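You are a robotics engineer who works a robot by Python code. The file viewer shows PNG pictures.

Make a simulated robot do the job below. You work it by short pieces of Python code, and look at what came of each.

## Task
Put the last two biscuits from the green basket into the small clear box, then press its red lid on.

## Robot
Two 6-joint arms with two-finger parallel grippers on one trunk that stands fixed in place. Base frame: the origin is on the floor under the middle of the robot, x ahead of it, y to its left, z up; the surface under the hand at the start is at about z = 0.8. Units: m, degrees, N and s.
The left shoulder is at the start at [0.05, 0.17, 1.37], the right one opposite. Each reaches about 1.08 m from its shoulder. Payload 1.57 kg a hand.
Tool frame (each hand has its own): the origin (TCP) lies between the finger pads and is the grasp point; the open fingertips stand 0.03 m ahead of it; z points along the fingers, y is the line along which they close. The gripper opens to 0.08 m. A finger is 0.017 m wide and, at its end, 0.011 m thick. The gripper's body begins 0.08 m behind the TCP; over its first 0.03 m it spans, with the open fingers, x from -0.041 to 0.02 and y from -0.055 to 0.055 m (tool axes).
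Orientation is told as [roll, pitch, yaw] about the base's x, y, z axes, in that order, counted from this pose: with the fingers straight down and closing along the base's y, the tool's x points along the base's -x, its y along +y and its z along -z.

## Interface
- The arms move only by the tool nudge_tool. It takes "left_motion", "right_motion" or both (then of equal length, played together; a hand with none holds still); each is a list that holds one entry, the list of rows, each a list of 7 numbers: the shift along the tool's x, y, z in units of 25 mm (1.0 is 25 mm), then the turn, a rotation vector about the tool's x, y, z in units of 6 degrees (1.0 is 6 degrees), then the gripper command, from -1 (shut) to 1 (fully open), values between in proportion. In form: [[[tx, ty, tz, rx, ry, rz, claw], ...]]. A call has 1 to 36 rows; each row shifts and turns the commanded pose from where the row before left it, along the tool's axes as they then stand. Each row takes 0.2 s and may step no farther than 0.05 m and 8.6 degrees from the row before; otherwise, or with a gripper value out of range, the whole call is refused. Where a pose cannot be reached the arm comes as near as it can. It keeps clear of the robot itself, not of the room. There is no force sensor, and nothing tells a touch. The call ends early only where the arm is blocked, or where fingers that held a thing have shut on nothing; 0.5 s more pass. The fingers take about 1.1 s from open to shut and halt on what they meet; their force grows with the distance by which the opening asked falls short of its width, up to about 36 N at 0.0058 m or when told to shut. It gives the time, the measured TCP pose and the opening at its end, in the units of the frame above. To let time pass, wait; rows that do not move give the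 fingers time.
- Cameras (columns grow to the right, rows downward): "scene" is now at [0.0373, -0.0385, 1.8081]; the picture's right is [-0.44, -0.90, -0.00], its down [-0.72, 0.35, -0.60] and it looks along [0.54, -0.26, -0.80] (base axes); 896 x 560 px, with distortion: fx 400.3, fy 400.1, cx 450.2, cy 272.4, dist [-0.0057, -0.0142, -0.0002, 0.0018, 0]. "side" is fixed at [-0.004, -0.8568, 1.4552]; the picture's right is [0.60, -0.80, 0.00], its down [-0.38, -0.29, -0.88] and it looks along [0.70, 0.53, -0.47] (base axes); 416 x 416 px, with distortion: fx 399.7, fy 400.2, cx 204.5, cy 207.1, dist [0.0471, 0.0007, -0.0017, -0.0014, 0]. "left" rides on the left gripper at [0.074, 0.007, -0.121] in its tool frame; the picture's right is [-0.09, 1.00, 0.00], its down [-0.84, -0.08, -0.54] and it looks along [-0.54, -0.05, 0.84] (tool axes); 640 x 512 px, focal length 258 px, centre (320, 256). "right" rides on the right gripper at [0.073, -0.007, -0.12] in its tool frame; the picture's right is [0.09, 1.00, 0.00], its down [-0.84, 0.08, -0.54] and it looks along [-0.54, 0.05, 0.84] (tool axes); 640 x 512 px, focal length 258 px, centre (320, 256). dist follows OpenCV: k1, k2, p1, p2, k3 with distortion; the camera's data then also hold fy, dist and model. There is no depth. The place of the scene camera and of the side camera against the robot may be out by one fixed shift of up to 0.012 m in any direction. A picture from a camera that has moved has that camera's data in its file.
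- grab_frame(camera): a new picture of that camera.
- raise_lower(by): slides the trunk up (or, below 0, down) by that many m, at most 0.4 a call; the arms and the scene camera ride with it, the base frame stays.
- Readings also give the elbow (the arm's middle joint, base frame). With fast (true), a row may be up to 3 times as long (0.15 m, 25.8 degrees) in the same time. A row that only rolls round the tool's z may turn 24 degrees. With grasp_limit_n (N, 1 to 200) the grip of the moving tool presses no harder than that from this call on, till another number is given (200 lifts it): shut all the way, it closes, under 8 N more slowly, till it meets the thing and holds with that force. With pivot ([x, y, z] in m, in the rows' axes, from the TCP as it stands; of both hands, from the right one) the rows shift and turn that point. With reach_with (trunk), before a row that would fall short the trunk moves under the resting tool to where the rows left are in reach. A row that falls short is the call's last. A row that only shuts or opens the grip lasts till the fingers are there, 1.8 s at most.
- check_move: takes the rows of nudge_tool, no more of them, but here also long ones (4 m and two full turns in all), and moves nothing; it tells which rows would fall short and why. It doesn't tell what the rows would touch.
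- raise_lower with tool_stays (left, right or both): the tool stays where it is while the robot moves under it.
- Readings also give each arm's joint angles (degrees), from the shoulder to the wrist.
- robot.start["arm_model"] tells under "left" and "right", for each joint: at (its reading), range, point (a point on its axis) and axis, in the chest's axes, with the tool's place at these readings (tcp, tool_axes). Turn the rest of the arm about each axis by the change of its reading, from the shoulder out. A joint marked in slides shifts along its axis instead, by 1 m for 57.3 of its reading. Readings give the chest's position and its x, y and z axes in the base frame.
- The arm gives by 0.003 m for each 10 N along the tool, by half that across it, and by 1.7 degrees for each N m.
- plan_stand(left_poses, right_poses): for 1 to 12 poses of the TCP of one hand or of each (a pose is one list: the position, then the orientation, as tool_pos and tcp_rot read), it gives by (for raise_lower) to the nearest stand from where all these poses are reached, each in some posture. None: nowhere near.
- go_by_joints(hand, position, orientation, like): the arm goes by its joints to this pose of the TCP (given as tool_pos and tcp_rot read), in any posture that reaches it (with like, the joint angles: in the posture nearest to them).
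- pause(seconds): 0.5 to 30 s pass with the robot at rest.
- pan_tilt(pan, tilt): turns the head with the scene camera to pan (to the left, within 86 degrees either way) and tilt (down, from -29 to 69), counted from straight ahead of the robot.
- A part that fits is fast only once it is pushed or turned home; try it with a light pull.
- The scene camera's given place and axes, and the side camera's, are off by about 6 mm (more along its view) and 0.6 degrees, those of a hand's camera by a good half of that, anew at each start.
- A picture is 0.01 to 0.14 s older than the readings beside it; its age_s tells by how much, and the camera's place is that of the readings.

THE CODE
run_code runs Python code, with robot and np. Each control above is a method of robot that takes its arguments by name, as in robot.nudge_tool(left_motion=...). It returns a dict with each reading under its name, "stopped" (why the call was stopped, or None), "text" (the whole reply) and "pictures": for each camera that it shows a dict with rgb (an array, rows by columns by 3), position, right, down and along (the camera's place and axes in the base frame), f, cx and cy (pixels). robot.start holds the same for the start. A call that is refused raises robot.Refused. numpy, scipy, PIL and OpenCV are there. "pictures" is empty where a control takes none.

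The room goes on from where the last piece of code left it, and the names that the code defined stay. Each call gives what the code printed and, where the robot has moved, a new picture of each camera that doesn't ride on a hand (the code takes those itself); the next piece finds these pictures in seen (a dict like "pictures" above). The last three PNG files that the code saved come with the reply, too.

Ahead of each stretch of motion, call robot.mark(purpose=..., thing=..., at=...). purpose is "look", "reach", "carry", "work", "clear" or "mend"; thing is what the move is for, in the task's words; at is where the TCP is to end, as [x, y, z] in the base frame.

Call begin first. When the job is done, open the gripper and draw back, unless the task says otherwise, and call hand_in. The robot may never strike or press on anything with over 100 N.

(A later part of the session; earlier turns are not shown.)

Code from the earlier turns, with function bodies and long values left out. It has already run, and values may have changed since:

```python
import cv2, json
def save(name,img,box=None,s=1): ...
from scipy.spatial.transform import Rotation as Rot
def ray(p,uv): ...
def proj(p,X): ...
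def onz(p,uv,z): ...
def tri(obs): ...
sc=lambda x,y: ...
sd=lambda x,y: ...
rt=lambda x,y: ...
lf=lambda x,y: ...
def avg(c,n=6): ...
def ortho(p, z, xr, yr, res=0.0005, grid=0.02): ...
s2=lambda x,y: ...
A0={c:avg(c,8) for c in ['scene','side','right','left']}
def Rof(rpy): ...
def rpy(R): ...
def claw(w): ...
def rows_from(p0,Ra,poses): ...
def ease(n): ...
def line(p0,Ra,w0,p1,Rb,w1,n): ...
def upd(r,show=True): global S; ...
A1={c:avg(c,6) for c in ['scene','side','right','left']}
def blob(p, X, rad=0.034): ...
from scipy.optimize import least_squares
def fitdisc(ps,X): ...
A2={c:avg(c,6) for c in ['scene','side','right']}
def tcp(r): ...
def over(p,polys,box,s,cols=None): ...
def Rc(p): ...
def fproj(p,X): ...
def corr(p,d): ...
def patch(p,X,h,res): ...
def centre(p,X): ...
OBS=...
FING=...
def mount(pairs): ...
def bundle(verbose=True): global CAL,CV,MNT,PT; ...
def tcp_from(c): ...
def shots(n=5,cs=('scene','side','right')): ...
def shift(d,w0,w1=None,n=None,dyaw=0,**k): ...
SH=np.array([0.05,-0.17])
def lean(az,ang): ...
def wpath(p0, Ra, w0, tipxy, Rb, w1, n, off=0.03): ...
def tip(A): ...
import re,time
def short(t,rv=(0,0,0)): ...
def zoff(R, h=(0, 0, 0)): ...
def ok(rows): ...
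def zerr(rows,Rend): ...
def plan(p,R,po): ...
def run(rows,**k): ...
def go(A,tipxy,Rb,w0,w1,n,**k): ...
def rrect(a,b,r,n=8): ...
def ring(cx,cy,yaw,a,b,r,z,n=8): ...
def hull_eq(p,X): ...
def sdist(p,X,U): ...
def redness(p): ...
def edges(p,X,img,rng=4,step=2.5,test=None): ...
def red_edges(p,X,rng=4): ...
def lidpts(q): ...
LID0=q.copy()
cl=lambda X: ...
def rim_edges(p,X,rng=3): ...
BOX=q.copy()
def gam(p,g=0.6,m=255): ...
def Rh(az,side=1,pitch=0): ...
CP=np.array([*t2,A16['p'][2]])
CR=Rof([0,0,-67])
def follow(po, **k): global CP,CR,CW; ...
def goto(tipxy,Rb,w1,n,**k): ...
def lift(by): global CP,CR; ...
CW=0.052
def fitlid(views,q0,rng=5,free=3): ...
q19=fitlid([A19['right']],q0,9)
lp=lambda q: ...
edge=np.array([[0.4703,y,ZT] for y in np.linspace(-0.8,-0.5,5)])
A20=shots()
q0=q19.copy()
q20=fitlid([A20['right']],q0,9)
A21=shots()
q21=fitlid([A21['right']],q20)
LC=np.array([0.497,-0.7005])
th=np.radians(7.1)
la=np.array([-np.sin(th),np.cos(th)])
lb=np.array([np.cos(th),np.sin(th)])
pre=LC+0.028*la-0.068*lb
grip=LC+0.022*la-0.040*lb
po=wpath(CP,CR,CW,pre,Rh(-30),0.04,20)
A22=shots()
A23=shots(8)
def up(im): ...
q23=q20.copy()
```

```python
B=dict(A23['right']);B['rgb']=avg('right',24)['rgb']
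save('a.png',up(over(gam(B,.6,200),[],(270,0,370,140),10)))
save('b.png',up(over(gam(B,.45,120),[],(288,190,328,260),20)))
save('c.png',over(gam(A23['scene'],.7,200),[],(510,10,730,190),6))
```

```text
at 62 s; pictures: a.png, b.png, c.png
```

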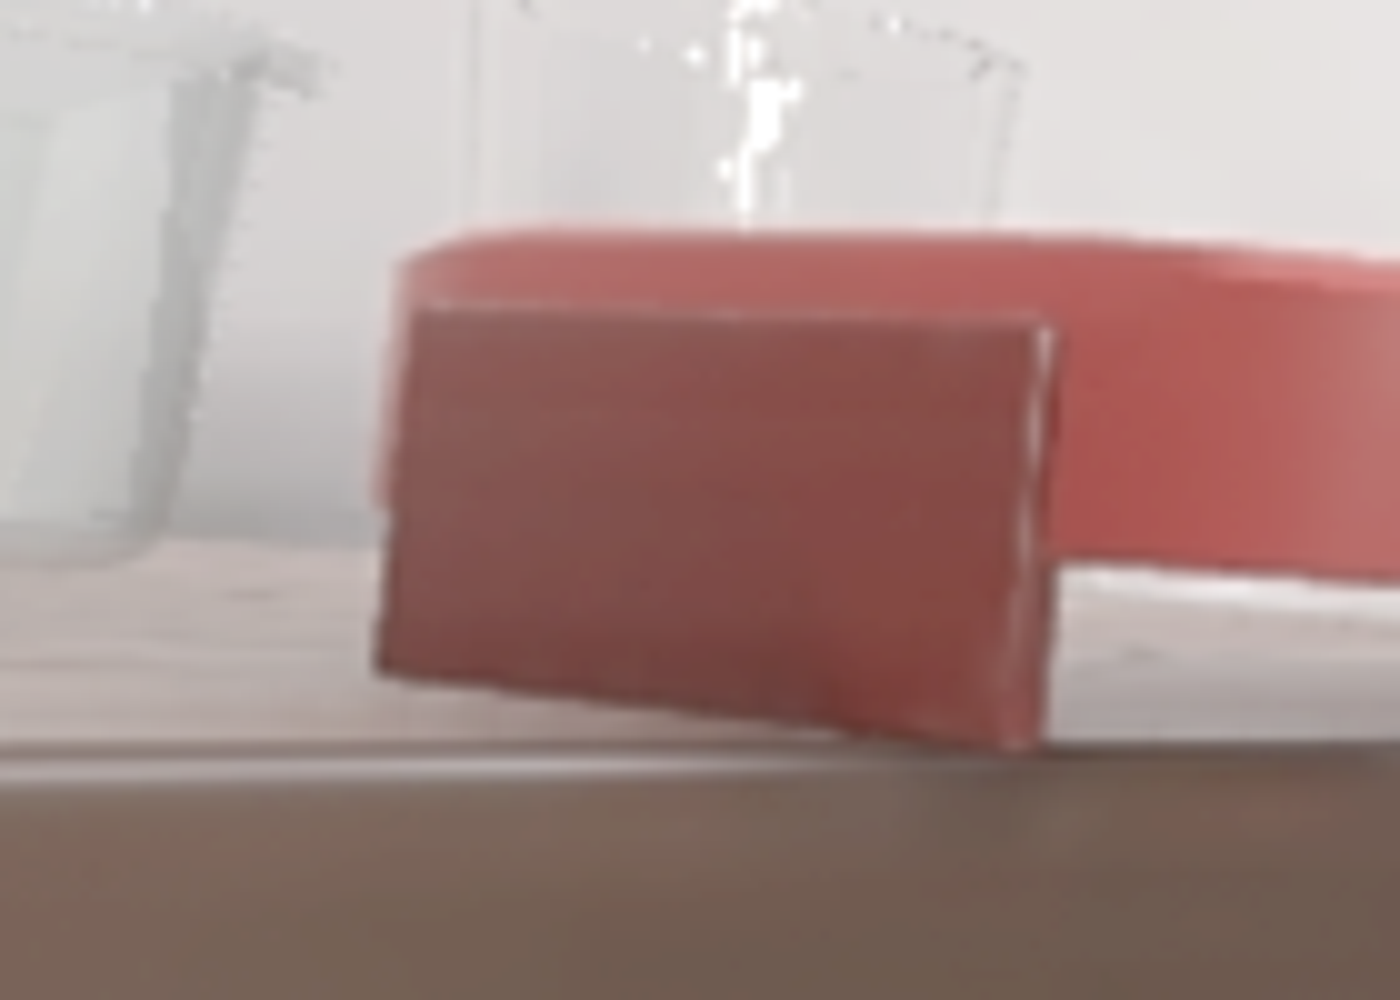

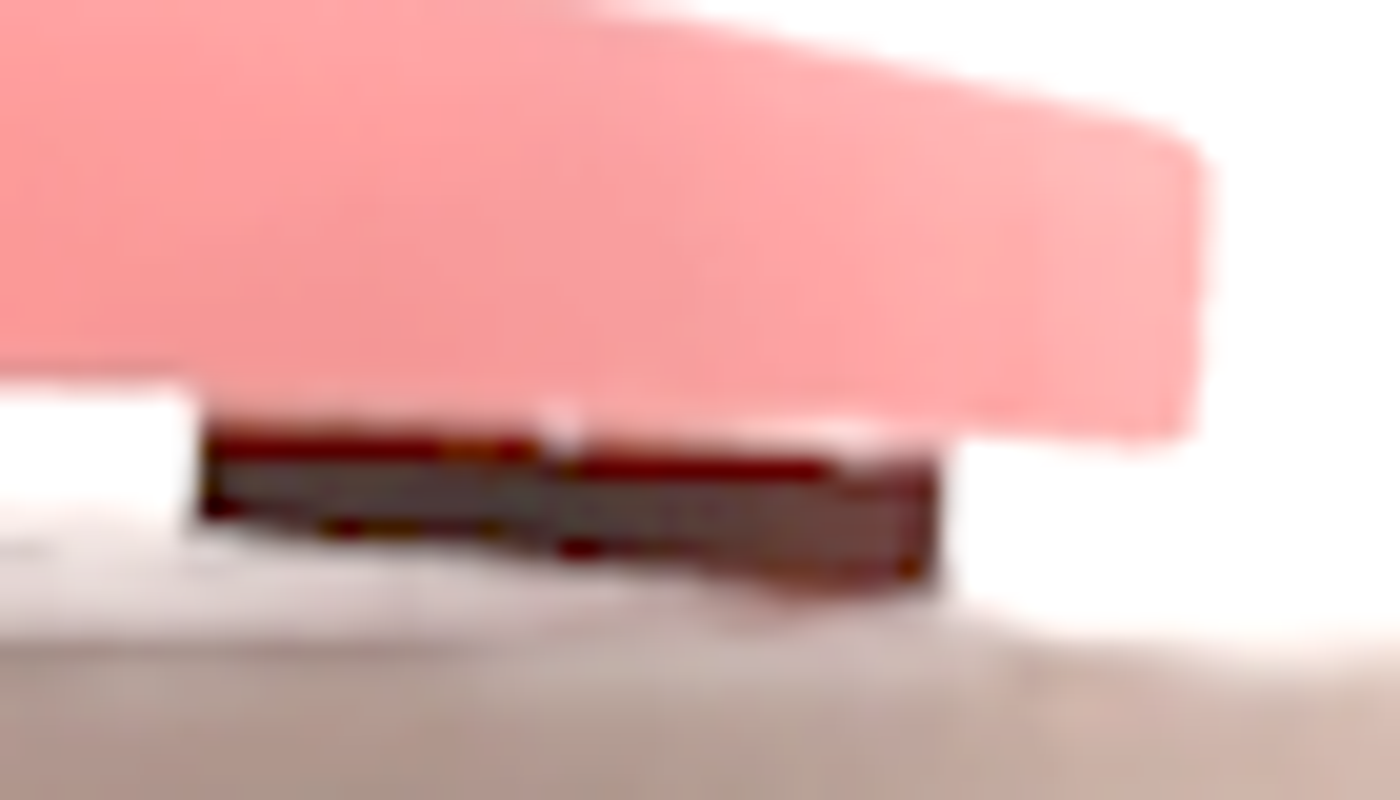

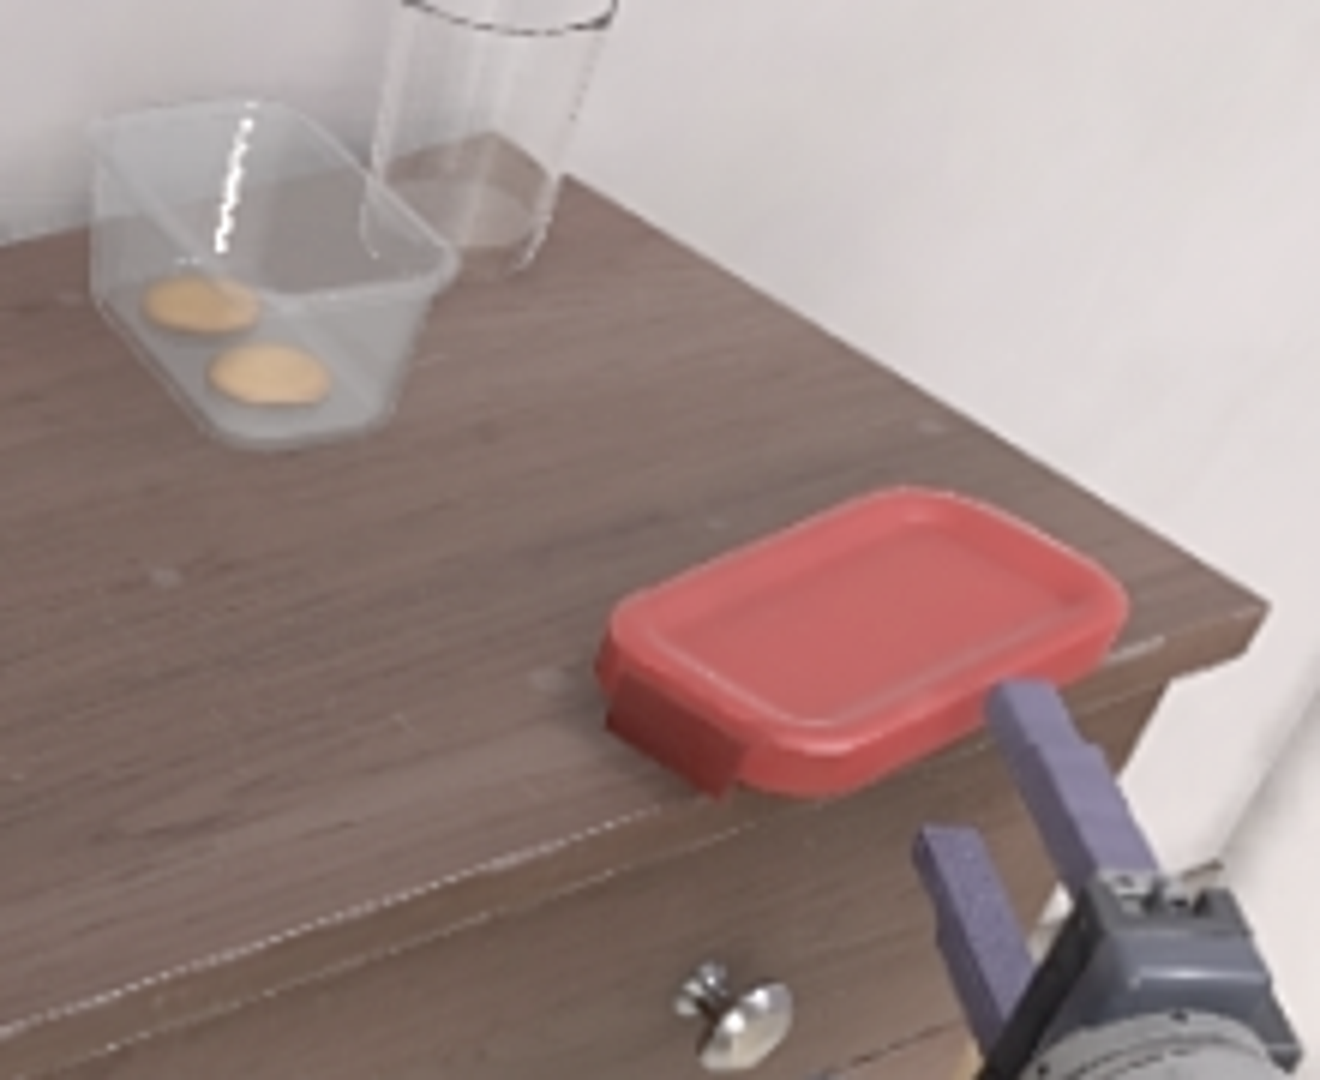

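```python
lift(0.002)
goto(grip,Rh(-30),0.034,4)
A24=shots();print(tip(A24),grip)
save('a.png',up(over(gam(A24['right'],.7),[],(220,40,420,380),4)))
upd(robot.nudge_tool(right_motion=[[[0,0,0,0,0,0,-1]]],grasp_limit_n=20));CW=0
A25=shots(8);print(tip(A25))
save('b.png',up(over(gam(A25['right'],.7),[],(220,40,420,380),4)))
save('c.png',over(gam(A25['scene'],.7,200),[],(590,70,730,190),7))
```

```text
stop None t 62.4 R [0.4006, -0.6661, 0.8178] [89.9, 0.2, -120.1] 0.0398 [67.4, 0.0, 0.4, 0.6, 90.0, -37.4, 0.2] chest [-0.0009, 0.0006, 0.8178]
stop None t 63.5 R [0.4291, -0.6683, 0.8185] [90.0, 0.2, -120.1] 0.034 [64.0, 0.0, 0.8, 1.0, 90.2, -34.1, 0.1] chest [-0.0008, 0.0006, 0.8178]
tcp est [ 0.4301 -0.6688  0.8186] [  90.0643    0.2095 -120.0778] cam-based [ 0.4312 -0.6693  0.8187] head z 1.2564
[ 0.4561 -0.6838  0.8186] [ 0.4546 -0.6836]
stop None t 65.5 R [0.4291, -0.6682, 0.8185] [90.0, 0.2, -120.1] 0.0161 [64.0, 0.0, 0.8, 1.0, 90.1, -34.0, 0.1] chest [-0.0009, 0.0006, 0.8178]
tcp est [ 0.4301 -0.6687  0.8186] [  90.0581    0.2033 -120.0845] cam-based [ 0.4311 -0.6692  0.8187] head z 1.2564
[ 0.4561 -0.6837  0.8186]
at 66 s; pictures: scene, side, a.png, b.png, c.png
```

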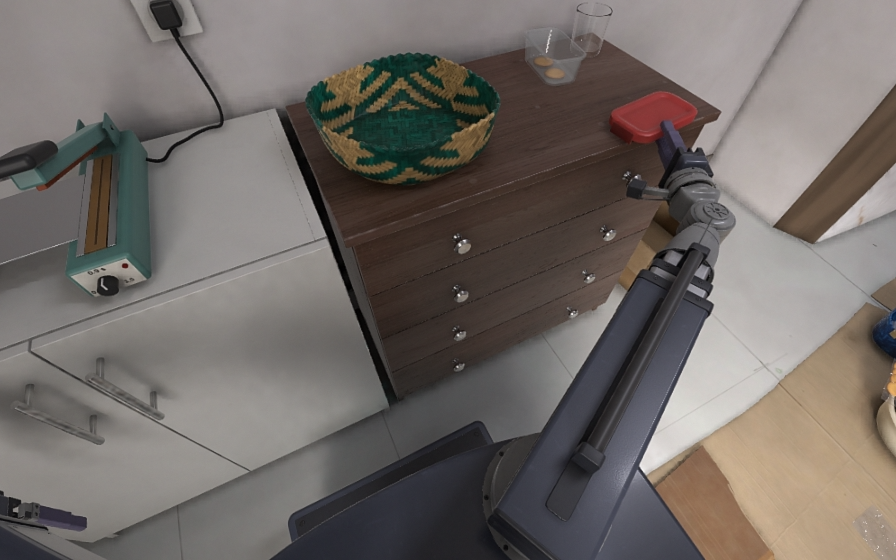

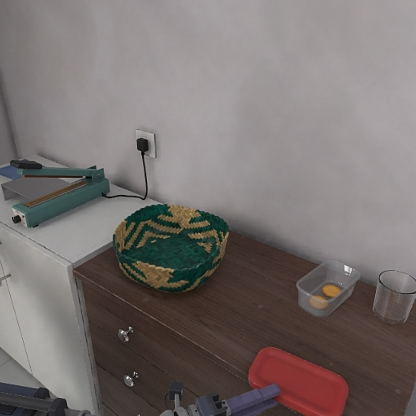

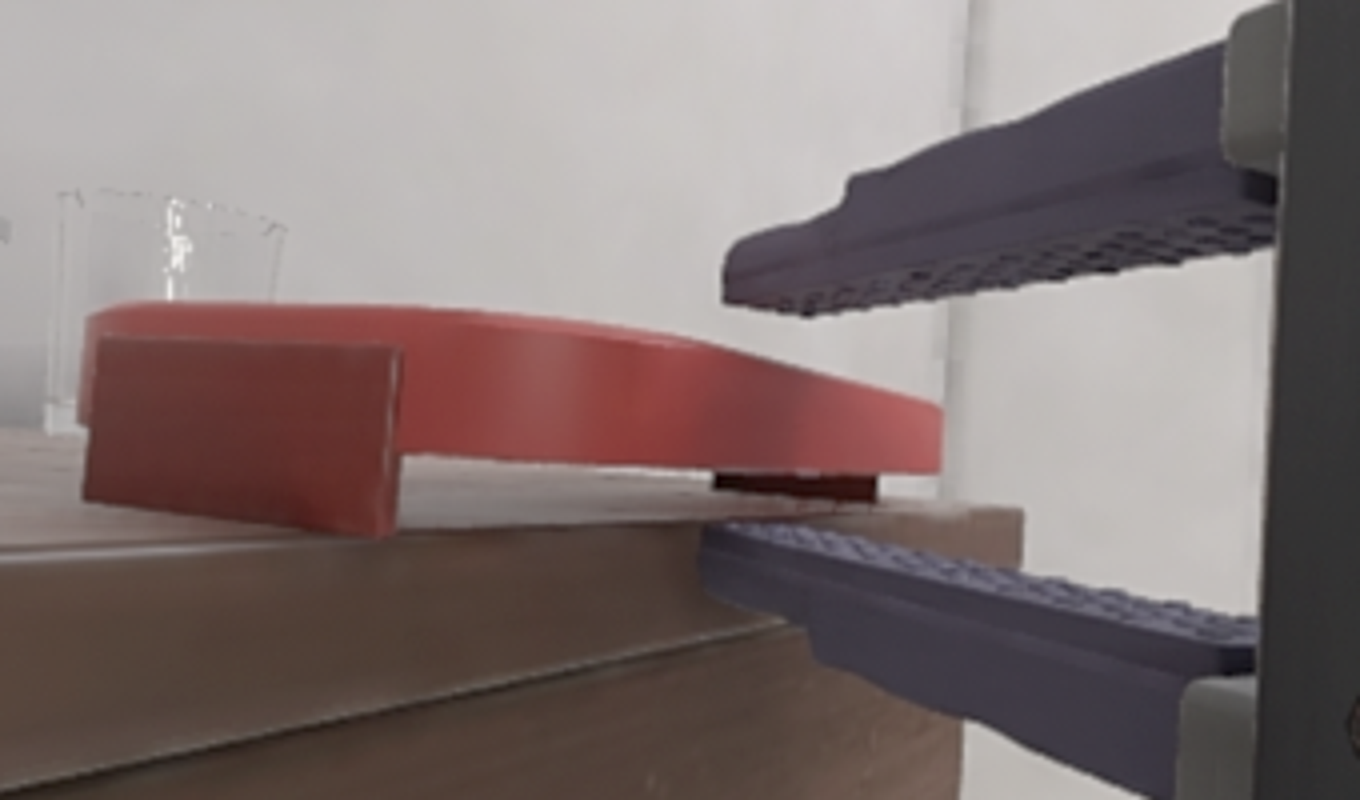

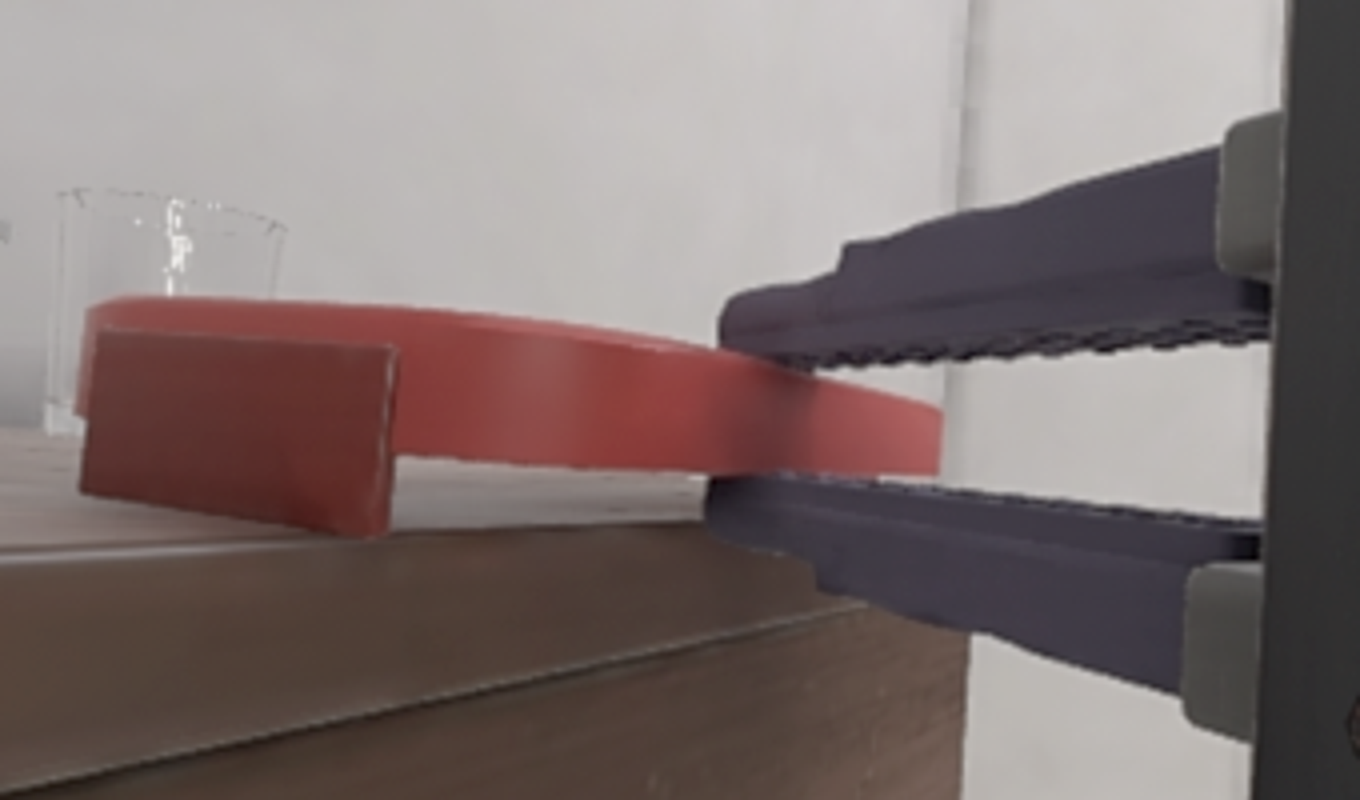

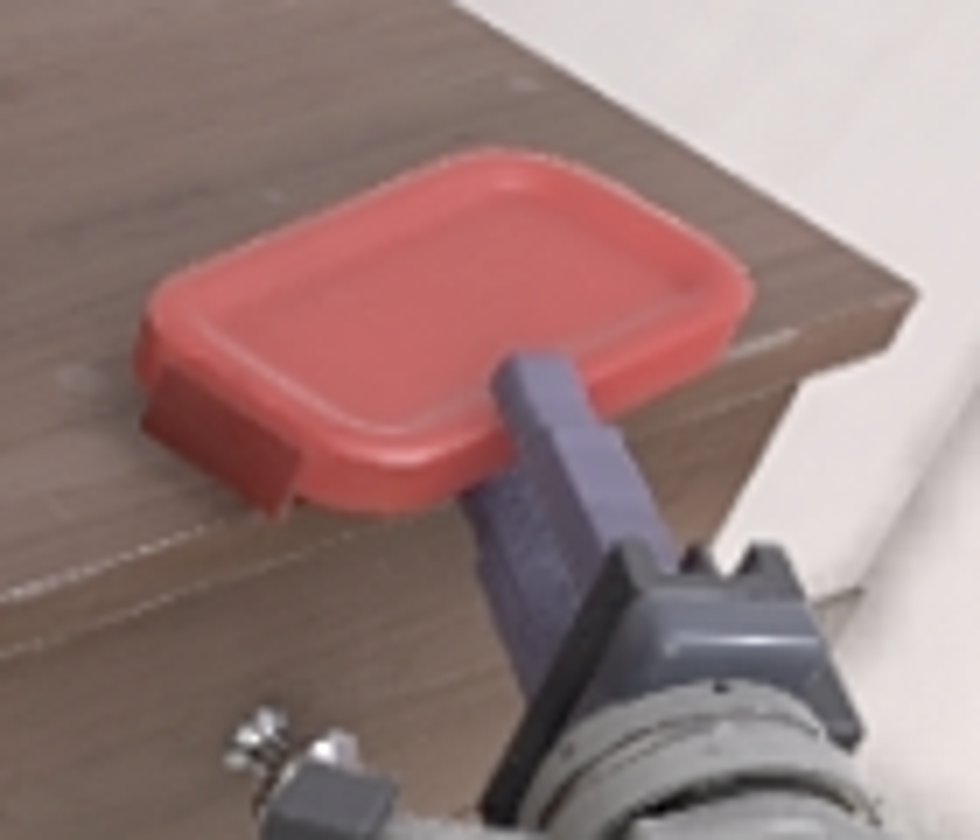

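```python
robot.mark(purpose='carry',thing='red lid',at=[0.716,-0.704,0.879])
lift(0.076)
A26=shots(8);print(tip(A26))
save('a.png',up(over(gam(A26['right'],.7),[],(200,0,400,340),4)))
save('b.png',over(gam(A26['scene'],.7,200),[],(500,20,730,190),5))
save('c.png',over(gam(A26['side'],.7,200),[],(216,250,416,416),6))
```

```text
stop None t 67.0 R [0.4285, -0.6684, 0.893] [89.9, 0.3, -120.1] 0.0161 [64.1, 0.0, 0.8, 1.0, 89.9, -34.1, 0.3] chest [0.0, -0.0006, 0.8929]
tcp est [ 0.4291 -0.6687  0.8941] [  89.9345    0.2516 -120.1233] cam-based [ 0.4298 -0.669   0.8953] head z 1.3321
[ 0.4551 -0.6838  0.8941]
at 67 s; pictures: scene, side, a.png, b.png, c.png
```

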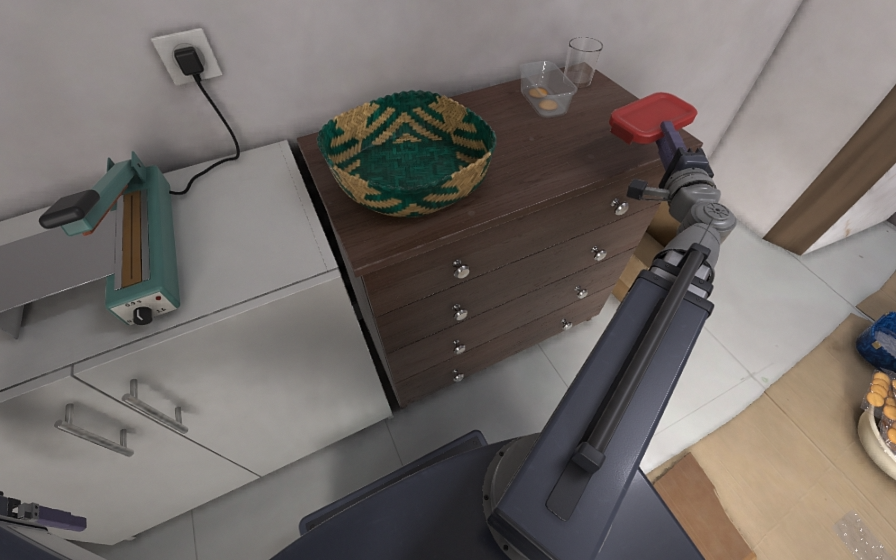

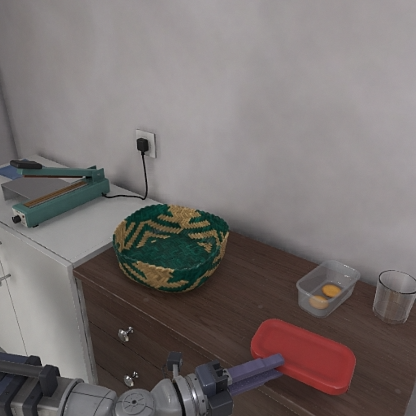

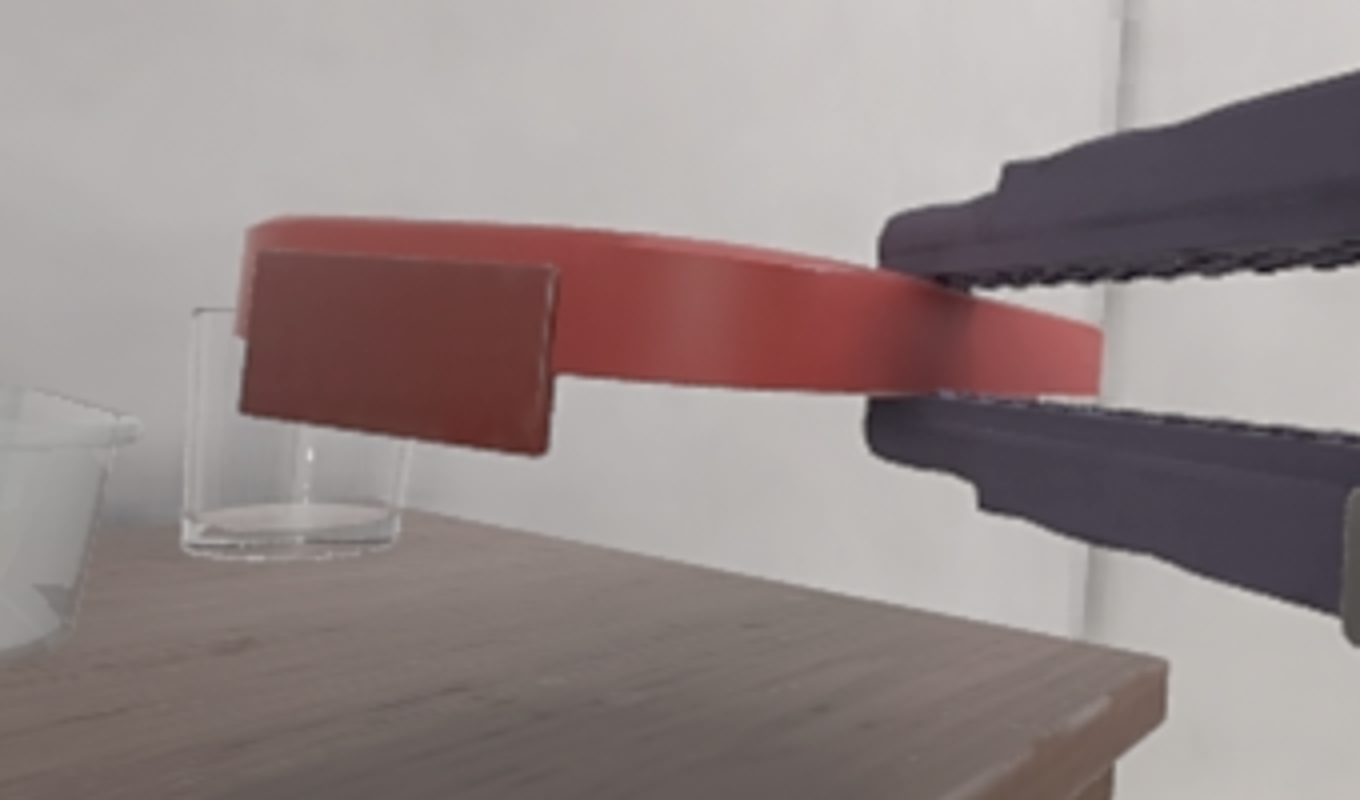

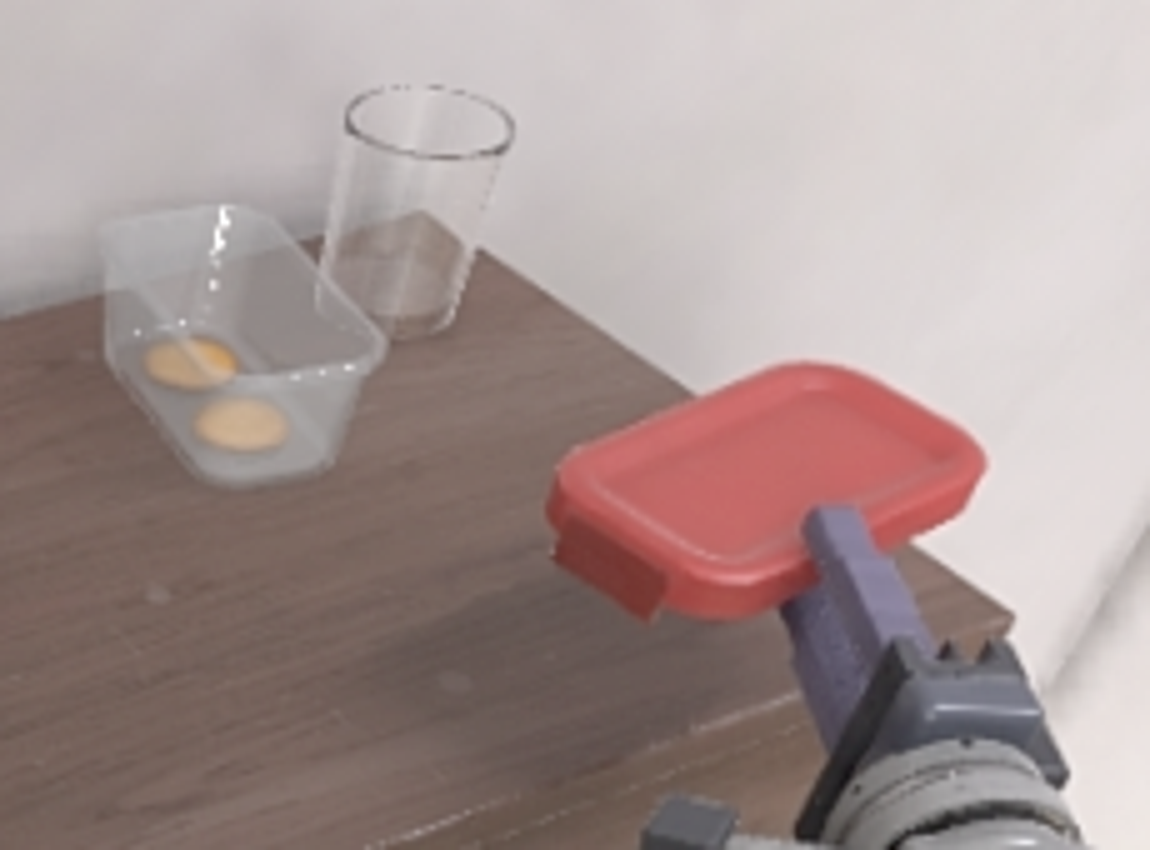

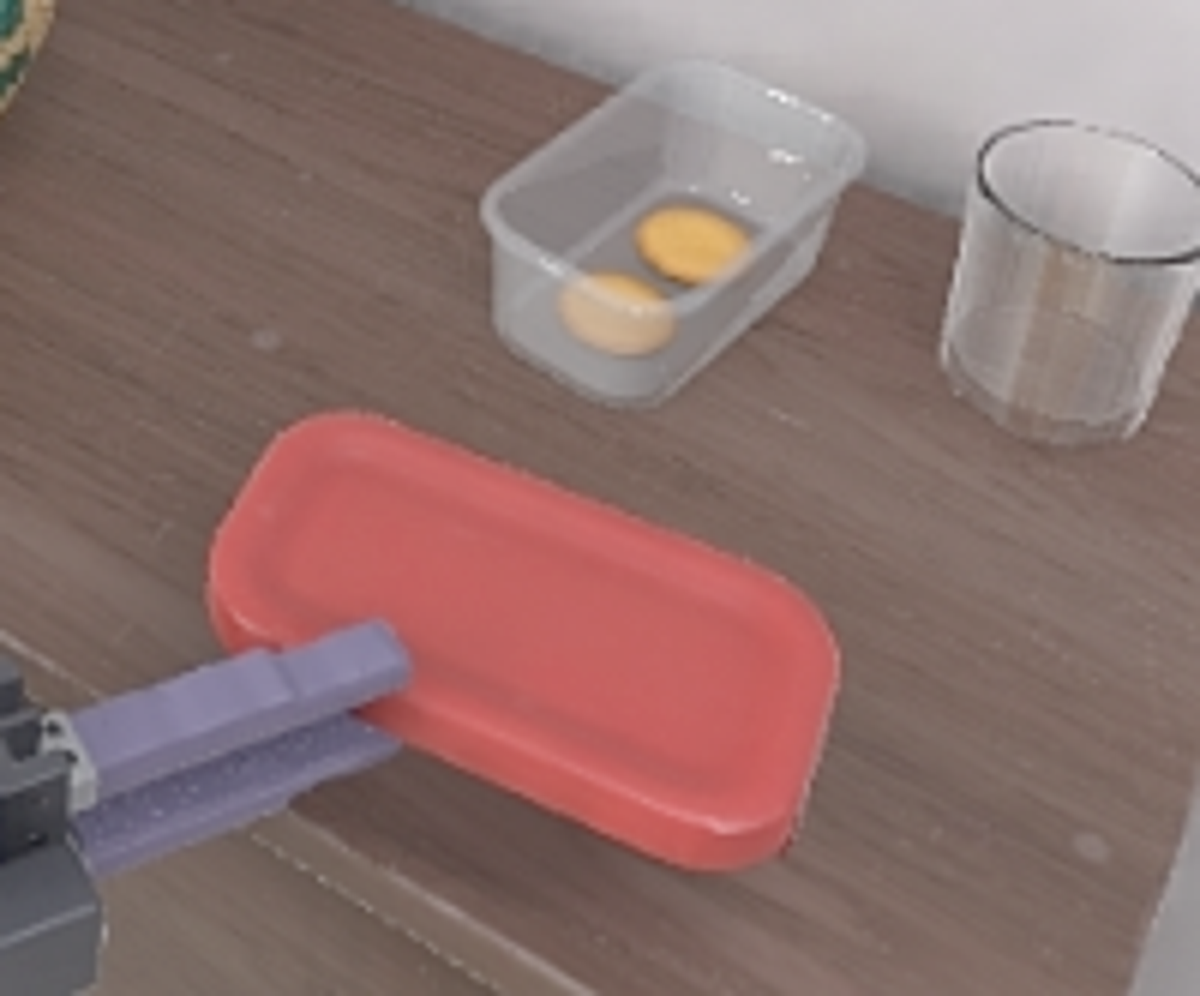

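```python
def upx(X,Y,box,s): return (box[2]-Y/s-.5,box[1]+X/s-.5)
def body(sh):  # lid frame: z=0 at the skirt's lower edge
    a,b,r,h,c=sh[:5]
    return np.vstack([ring(0,0,0,a,b,r,0),ring(0,0,0,a,b,r,h-c),ring(0,0,0,a-c,b-c,r-c,h)])
def tabpts(sh,s=1):
    at,ab,w,zt,zb=sh[5:10]
    return np.array([[s*at,-w,zt],[s*at,w,zt],[s*ab,w,zb],[s*ab,-w,zb]])
def xf(T,X): return T[0]+X@T[1].T
def lid_edges(p,T,sh,rng=3):
    im=p['rgb'].astype(np.float32);rn=redness(p)
    def test(v,uv):
        i,o=uv[0].round().astype(int),uv[-1].round().astype(int)
        if rn[i[1],i[0]]<0.55 or rn[o[1],o[0]]>0.3: return None
        C=cv2.remap(im,uv[:,0][None],uv[:,1][None],cv2.INTER_CUBIC)[0];c=C[-1]
        if c[2]>c[0]+1 and c[2]>c[1]+6 or c.mean()<30: return None
        d=C[0]-c;t=(C-c)@d/(d@d);k=np.nonzero(t>0.5)[0].max()
        return k+(t[k]-.5)/(t[k]-t[k+1])
    U=edges(p,xf(T,body(sh)),rn,rng,test=test)
    for s in (1,-1):
        tp=tabpts(sh,s);tp=np.vstack([tp,tp-[s*.002,0,0]])
        if len(U): U=U[sdist(p,xf(T,tp),U)>2.5]
    return U
Rz=lambda a:Rot.from_euler('z',a).as_matrix()
HV={'r0':tcp_from(CV['r0'])+(A0['right'],),'r1':tcp_from(CV['r1'])+(A1['right'],),'r2':tcp_from(CV['r2'])+(A2['right'],)}
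for i in (5,6,7,9,13,14,15,16,17,18,20,21,22,23,24,26):
    A=globals()[f'A{i}'];HV[f'r{i}']=(A['p'],A['R'],A['right'])
FV={'s0':('scene',A0['scene']),'s1':('scene',A1['scene']),'s2':('scene',A2['scene']),'d':('side',A0['side'])}
for i in (4,10,22,23,26): FV[f's{i}']=('scene',globals()[f'A{i}']['raw']['scene'])
for i in (22,26): FV[f'd{i}']=('side',globals()[f'A{i}']['raw']['side'])
LIDV={**{v:0 for v in 'r0 r1 r2 r13 r14 r16 r17 r18 s2 s4 s10 d'.split()},**{v:1 for v in 'r20 r21 r22 r23 r24 s22 s23 d22'.split()},**{v:'r26' for v in ('r26','s26','d26')}}
BOXV='r0 r1 r5 r6 r7 r9 r14 r15 r16'.split()
TAB=[('r23',1,i,upx(*u,(270,0,370,140),10)) for i,u in enumerate([(412,305),(1040,325),(1003,750),(373,672)])]+[('r24',1,i,upx(*u,(220,40,420,380),4)) for i,u in enumerate([(98,337),(393,348),(378,537),(83,499)])]+[('r26',1,i,upx(*u,(200,0,400,340),4)) for i,u in enumerate([(256,250),(552,266),(534,457),(239,411)])]+[('r23',-1,2,upx(940,590,(288,190,328,260),20)),('r1',1,2,(197,199)),('r1',1,3,(221.7,210.2))]
O2={n:{v:u for v,u in o.items() if v[0]!='l'} for n,o in OBS.items()}
h2=lambda x,y:(x/2-.5,y/2-.5)
O2['spot'].update({'r13':h2(516,249),'r14':h2(545,9),'r17':(120+874/3.3-.5,120+146/3.3-.5),'r18':(120+871/3-.5,120+215/3-.5),'s23':(510+165/6-.5,10+576/6-.5),'s26':(500+158/5-.5,20+594/5-.5)})
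O2['spot4'].update({'r13':h2(313,647),'r14':h2(302,555),'r16':h2(267,586),'r7':h2(30,646),'r22':(180/1.5-.5,261/1.5-.5),'s23':(510+931/6-.5,10+427/6-.5)})
O2['spot3'].update({'r20':(120+975/3-.5,120+437/3-.5),'s26':(500+456/5-.5,20+682/5-.5)})
O2['fr'].update({'r13':h2(92,596),'r14':h2(47,492),'s23':(510+1270/6-.5,10+603/6-.5),'s26':(500+1014/5-.5,20+614/5-.5),'r23':upx(866,494,(220,60,420,400),4),'r26':upx(1168,661,(200,0,400,340),4),'r22':(142/1.5-.5,372/1.5-.5)})
PAR={'m':np.zeros(6),'scene':CAL['scene'].copy(),'side':CAL['side'].copy(),'sh':np.array([.085,.049,.03,.0175,.0015,.085,.084,.0245,.013,-.01]),'L0':LID0[:3].copy(),'L1':np.array([.497,-.701,np.radians(97.3)]),'box':BOX.copy(),'zt':np.array([0.798])}
PAR['H']=np.r_[A25['R'].T@(np.array([.497,-.701,.810])-A25['p']),Rot.from_matrix(A25['R'].T@Rz(np.radians(97.3))).as_rotvec()]
for v in HV: PAR[v]=np.zeros(6)
for n in O2: PAR['P'+n]=PT[n].copy()
MNT0=dict(MNT);CALR0=CAL['right'].copy()
def getm(Q):
    m=corr(MNT0,Q['m']);m['cx']=MNT0['cx'];m['cy']=MNT0['cy'];return m
def hp(Q,v): return HV[v][0]+Q[v][:3],Rot.from_rotvec(Q[v][3:]).as_matrix()@HV[v][1]
def view(Q,v,m=None):
    if v in FV: return corr(FV[v][1],Q[FV[v][0]])
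    m=m or getm(Q);p,R=hp(Q,v);q=dict(m);q['rgb']=HV[v][2]['rgb'];q['position']=p+R@m['position']
    for k in('right','down','along'): q[k]=R@m[k]
    return q
def lidT(Q,k):
    if k in(0,1): L=Q[f'L{k}'];return np.array([L[0],L[1],Q['zt'][0]-Q['sh'][9]]),Rz(L[2])
    p,R=hp(Q,k);return p+R@Q['H'][:3],R@Rot.from_rotvec(Q['H'][3:]).as_matrix()
def solve(its=2,extra=None):
    global PAR
    keys=list(PAR);ix=np.cumsum([0]+[len(PAR[k]) for k in keys]);un=lambda x:{k:x[ix[i]:ix[i+1]] for i,k in enumerate(keys)}
    for it in range(its):
        EL={v:lid_edges(view(PAR,v),lidT(PAR,k),PAR['sh'],4 if it==0 else 3) for v,k in LIDV.items()}
        EB={v:rim_edges(view(PAR,v),lidpts(PAR['box']),4) for v in BOXV}
        def f(x):
            Q=un(x);m=getm(Q);V={v:view(Q,v,m) for v in list(HV)+list(FV)};bd=body(Q['sh']);bx=lidpts(Q['box']);e=[]
            for v,k in LIDV.items():
                if len(EL[v]): e.append(sdist(V[v],xf(lidT(Q,k),bd),EL[v])/.35/np.sqrt(max(len(EL[v])/20,1)))
            for v in BOXV: e.append(sdist(V[v],bx,EB[v])/.35/np.sqrt(max(len(EB[v])/20,1)))
            for v,s,i,u in TAB: e.append((fproj(V[v],xf(lidT(Q,LIDV[v]),tabpts(Q['sh'],s)[i]))[0]-u)/.5)
            for n,o in O2.items():
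                for v,u in o.items(): e.append((fproj(V[v],Q['P'+n])[0]-u)/(.3 if n in('b1','b2') else .5))
                if n in('fr','fl','bl') or n.startswith('spot'): e.append((Q['P'+n][2]-Q['zt'])/.0003)
            for T,u in FING: e.append((fproj(m,T)[0]-u)/1.2)
            e.append((Q['m']+CALR0)/([.003]*3+[.006]*3))
            for c in('scene','side'): e.append(Q[c]/([.009]*3+[.01]*3))
            for v in HV: e.append(Q[v]/([.0005]*3+[.0008]*3))
            if extra: e+=extra(Q,V)
            return np.concatenate(e)
        s=least_squares(f,np.concatenate([PAR[k] for k in keys]),loss='soft_l1',f_scale=.8,x_scale=.001,max_nfev=12);PAR=un(s.x)
        print('rms',np.sqrt(np.mean(s.fun**2)))
    print({v:round(float(np.sqrt(np.median(sdist(view(PAR,v),xf(lidT(PAR,k),body(PAR['sh'])),EL[v])**2))),2) for v,k in LIDV.items() if len(EL[v])})
    for k in('m','scene','side','sh','L0','L1','box','zt','H'): print(k,PAR[k])
t0=time.time();solve(2);print(time.time()-t0)
T=lidT(PAR,'r26');print(T[0],Rot.from_matrix(T[1]).as_euler('xyz',degrees=True))
def lidpol(T,sh):
    b=body(sh);n=len(b)//3;return [cl(xf(T,b[:n])),cl(xf(T,b[2*n:])),cl(xf(T,tabpts(sh,1))),cl(xf(T,tabpts(sh,-1)))]
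save('a.png',up(over(gam(view(PAR,'r26'),.7),lidpol(T,PAR['sh'])+lp(PAR['box']),(200,0,400,340),4)))
save('b.png',over(gam(view(PAR,'s26'),.7,200),lidpol(T,PAR['sh'])+lp(PAR['box']),(500,40,710,160),6))
save('c.png',over(gam(view(PAR,'d26'),.7,200),lidpol(T,PAR['sh'])+lp(PAR['box']),(236,250,386,406),7))
```

```text
rms 1.8773029458073378
rms 1.730195486466329
{'r0': 0.15, 'r1': 0.1, 'r2': 0.11, 'r13': 0.11, 'r14': 0.19, 'r16': 0.09, 'r17': 0.09, 'r18': 0.23, 's2': 0.14, 's4': 0.2, 's10': 0.21, 'd': 0.11, 'r20': 0.11, 'r21': 0.14, 'r22': 0.12, 'r23': 0.12, 'r24': 0.12, 's22': 0.18, 's23': 0.13, 'd22': 0.11, 'r26': 0.09, 's26': 0.11, 'd26': 0.14}
m [-0.0003  0.0003 -0.0019 -0.0002  0.0015  0.0017]
scene [ 0.0022  0.0029  0.0041  0.0032 -0.003   0.0012]
side [ 0.0071  0.0068  0.0022 -0.0005 -0.0006 -0.0068]
sh [ 0.0842  0.0488  0.0296  0.0169  0.0021  0.0847  0.0843  0.0246  0.012
 -0.0094]
L0 [ 0.5499 -0.5703  1.5734]
L1 [ 0.4971 -0.7001  1.6927]
box [ 0.766  -0.6468 -0.1701  0.0813  0.0452  0.0259  0.86    0.8559]
zt [0.801]
H [ 0.007  -0.0081  0.0741 -1.5239  0.5066  0.5127]
25.241072177886963
[ 0.4969 -0.6998  0.8858] [-0.8983 -0.1941 97.1199]
at 67 s; pictures: a.png, b.png, c.png
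```

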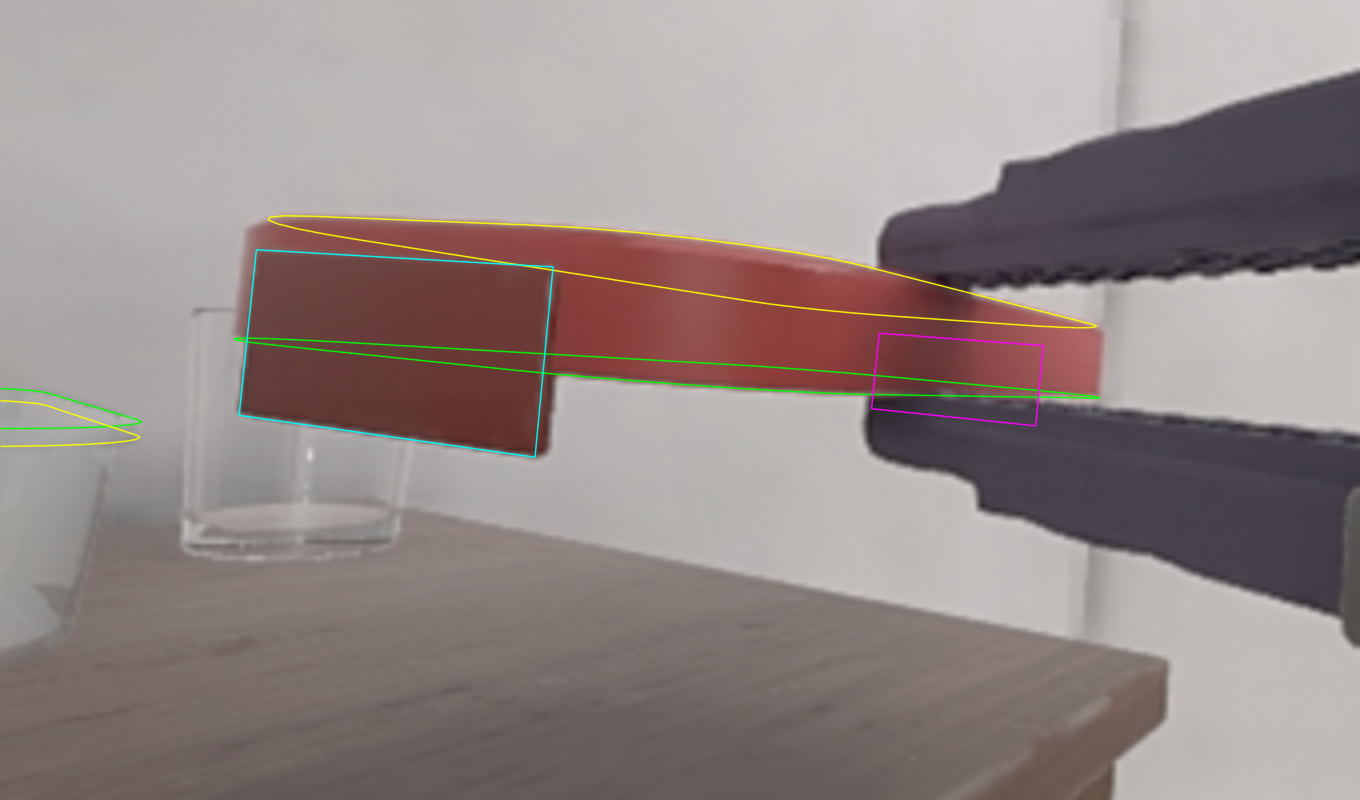

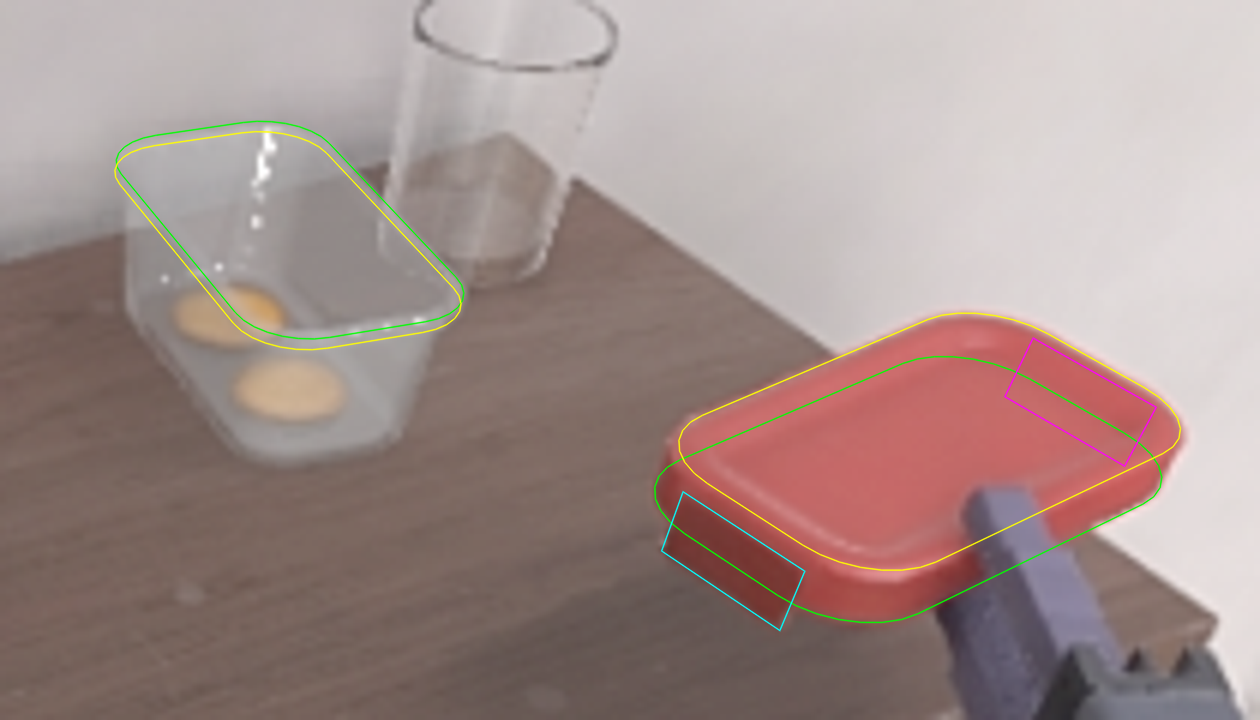

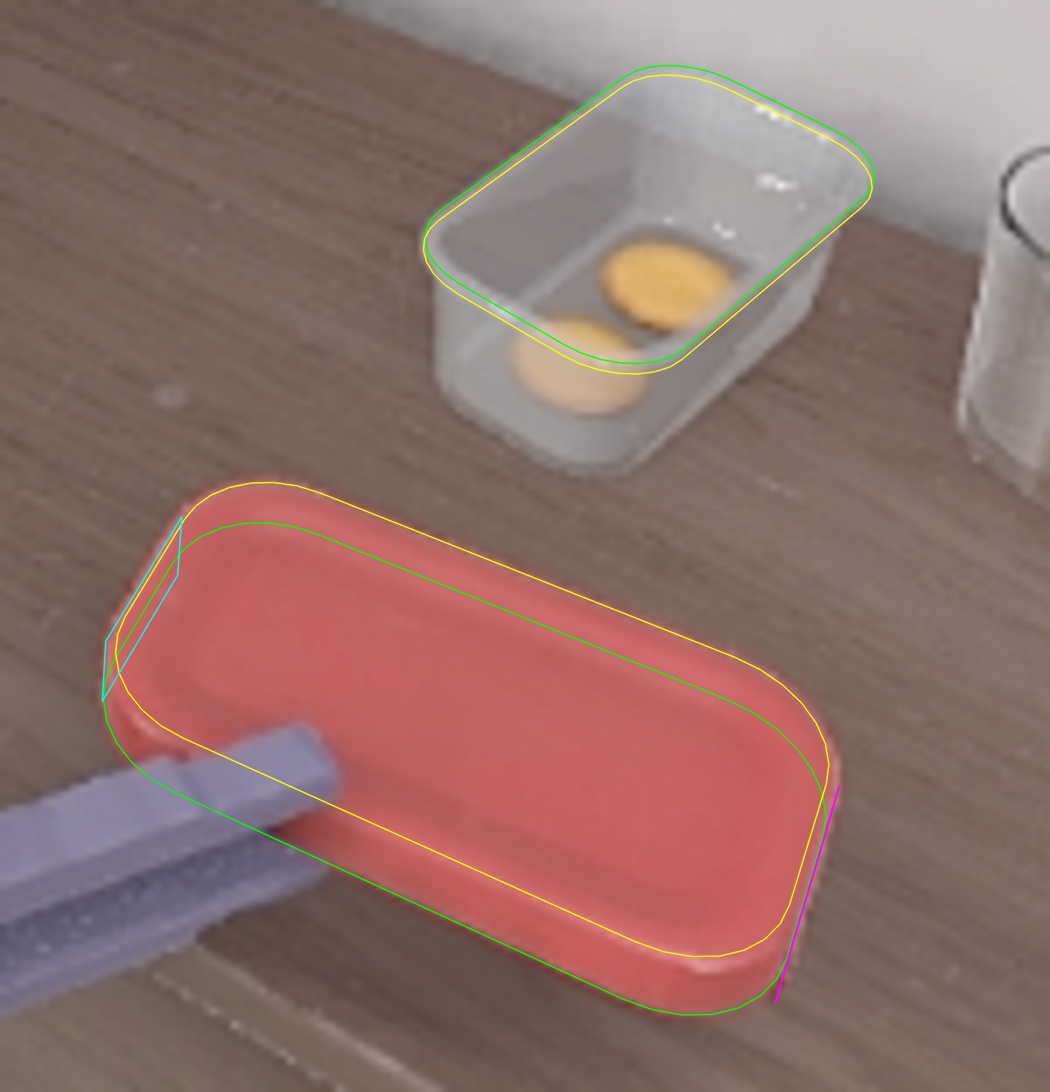

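```python
MNT=getm(PAR);CAL['scene']=PAR['scene'].copy();CAL['side']=PAR['side'].copy();CAL['right']=CALR0+PAR['m']
def boxframe():
    b=PAR['box'];return np.array([b[0],b[1],b[6]]),Rz(b[2]+np.pi)
def tool_for(dx,dy,psi,phi,wz,dyaw=0):
    o,Rb=boxframe();Rl=Rb@Rot.from_euler('xyz',[phi,psi,dyaw],degrees=True).as_matrix()
    R=Rl@Rot.from_rotvec(PAR['H'][3:]).as_matrix().T
    p=o+Rb@[dx,dy,0]-R@PAR['H'][:3];p[2]=wz+0.22*R[2,2];return p,R
def lid_of(p,R): return p+R@PAR['H'][:3],R@Rot.from_rotvec(PAR['H'][3:]).as_matrix()
def report(T):
    o,Rb=boxframe();sh=PAR['sh'];f=lambda X:np.round((xf(T,np.array(X))-o)@Rb*1000,1).tolist()
    print('c',f([0,0,0]),'ang',np.round(Rot.from_matrix(Rb.T@T[1]).as_euler('xyz',degrees=True),2),'neartab',f(tabpts(sh,1)[3]),'fartab',f(tabpts(sh,-1)[3]),'G',f([.022,.041,0]),'farskirt',f([0,-.0468,0]))
wz0=(A26['p']-0.22*A26['R'][:,2])[2]
T=lid_of(*tool_for(-.001,-.0012,0,8,wz0));dz=0.8745-xf(T,np.array([.022,.041,0]))[2];print(wz0,dz)
for a in [(.003,-.0012,2.5,6),(.003,-.0012,2.5,9.2),(-.0005,-.0012,2.3,9.1),(-.0012,-.0012,0,8)]:
    p,R=tool_for(*a,wz0+dz);report(lid_of(p,R));print(' r',np.linalg.norm((p-.22*R[:,2])[:2]-SH))
p,R=tool_for(.003,-.0012,2.5,6,wz0+dz)
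po=wpath(CP+[0,0,dz],CR,0,(p+.03*R[:,2])[:2],R,0,22)
for q,Q,w in po[1::2]:
    T=lid_of(q,Q);X=xf(T,np.vstack([body(PAR['sh']),tabpts(PAR['sh'],1),tabpts(PAR['sh'],-1)]));W=q-.22*Q[:,2]
    print(T[0],'minz',X[:,2].min().round(4),'glass',(np.linalg.norm(X[:,:2]-[.805,-.782],axis=1).min()-.04).round(3),'bend',np.round(np.degrees(np.arctan2(Q[1,2],Q[0,2])-np.arctan2(W[1]-SH[1],W[0]-SH[0]))))
```

```text
0.8943867321413237 0.018984761230713798
c [3.0, -1.2, 24.5] ang [6.  2.5 0. ] neartab [86.7, -24.7, 8.9] fartab [-81.8, -24.7, 16.3] G [25.2, 39.6, 27.9] farskirt [2.8, -47.7, 19.6]
 r 0.8437477607590783
c [3.0, -1.2, 11.4] ang [ 9.2  2.5 -0. ] neartab [86.7, -24.0, -5.4] fartab [-81.8, -24.0, 1.9] G [25.3, 39.3, 17.0] farskirt [2.7, -47.4, 4.0]
 r 0.8416780128648742
c [-0.5, -1.2, 11.2] ang [9.1 2.3 0. ] neartab [83.2, -24.0, -5.3] fartab [-85.3, -24.0, 1.5] G [21.7, 39.3, 16.8] farskirt [-0.8, -47.4, 3.8]
 r 0.8443920657347473
c [-1.2, -1.2, 8.8] ang [ 8.  0. -0.] neartab [83.1, -24.3, -4.0] fartab [-85.5, -24.3, -4.0] G [20.8, 39.4, 14.5] farskirt [-1.2, -47.5, 2.3]
 r 0.8468474186150924
[ 0.5062 -0.6988  0.9046] minz 0.8946 glass 0.204 bend 35.0
[ 0.5341 -0.6959  0.9045] minz 0.8941 glass 0.173 bend 38.0
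[ 0.5749 -0.6902  0.9041] minz 0.8931 glass 0.13 bend 44.0
[ 0.6215 -0.6812  0.9029] minz 0.8907 glass 0.084 bend 51.0
[ 0.6665 -0.6701  0.9007] minz 0.8874 glass 0.05 bend 59.0
[ 0.7041 -0.6589  0.8975] minz 0.8832 glass 0.032 bend 68.0
[ 0.7313 -0.6502  0.8937] minz 0.8787 glass 0.025 bend 77.0
[ 0.7485 -0.6454  0.8899] minz 0.8745 glass 0.03 bend 85.0
[ 0.7578 -0.6442  0.8867] minz 0.8711 glass 0.035 bend 91.0
[ 0.7621 -0.6447  0.8846] minz 0.869 glass 0.039 bend 95.0
[ 0.7633 -0.6451  0.8838] minz 0.8682 glass 0.04 bend 96.0
at 67 s; pictures: none, as the robot has not moved
```

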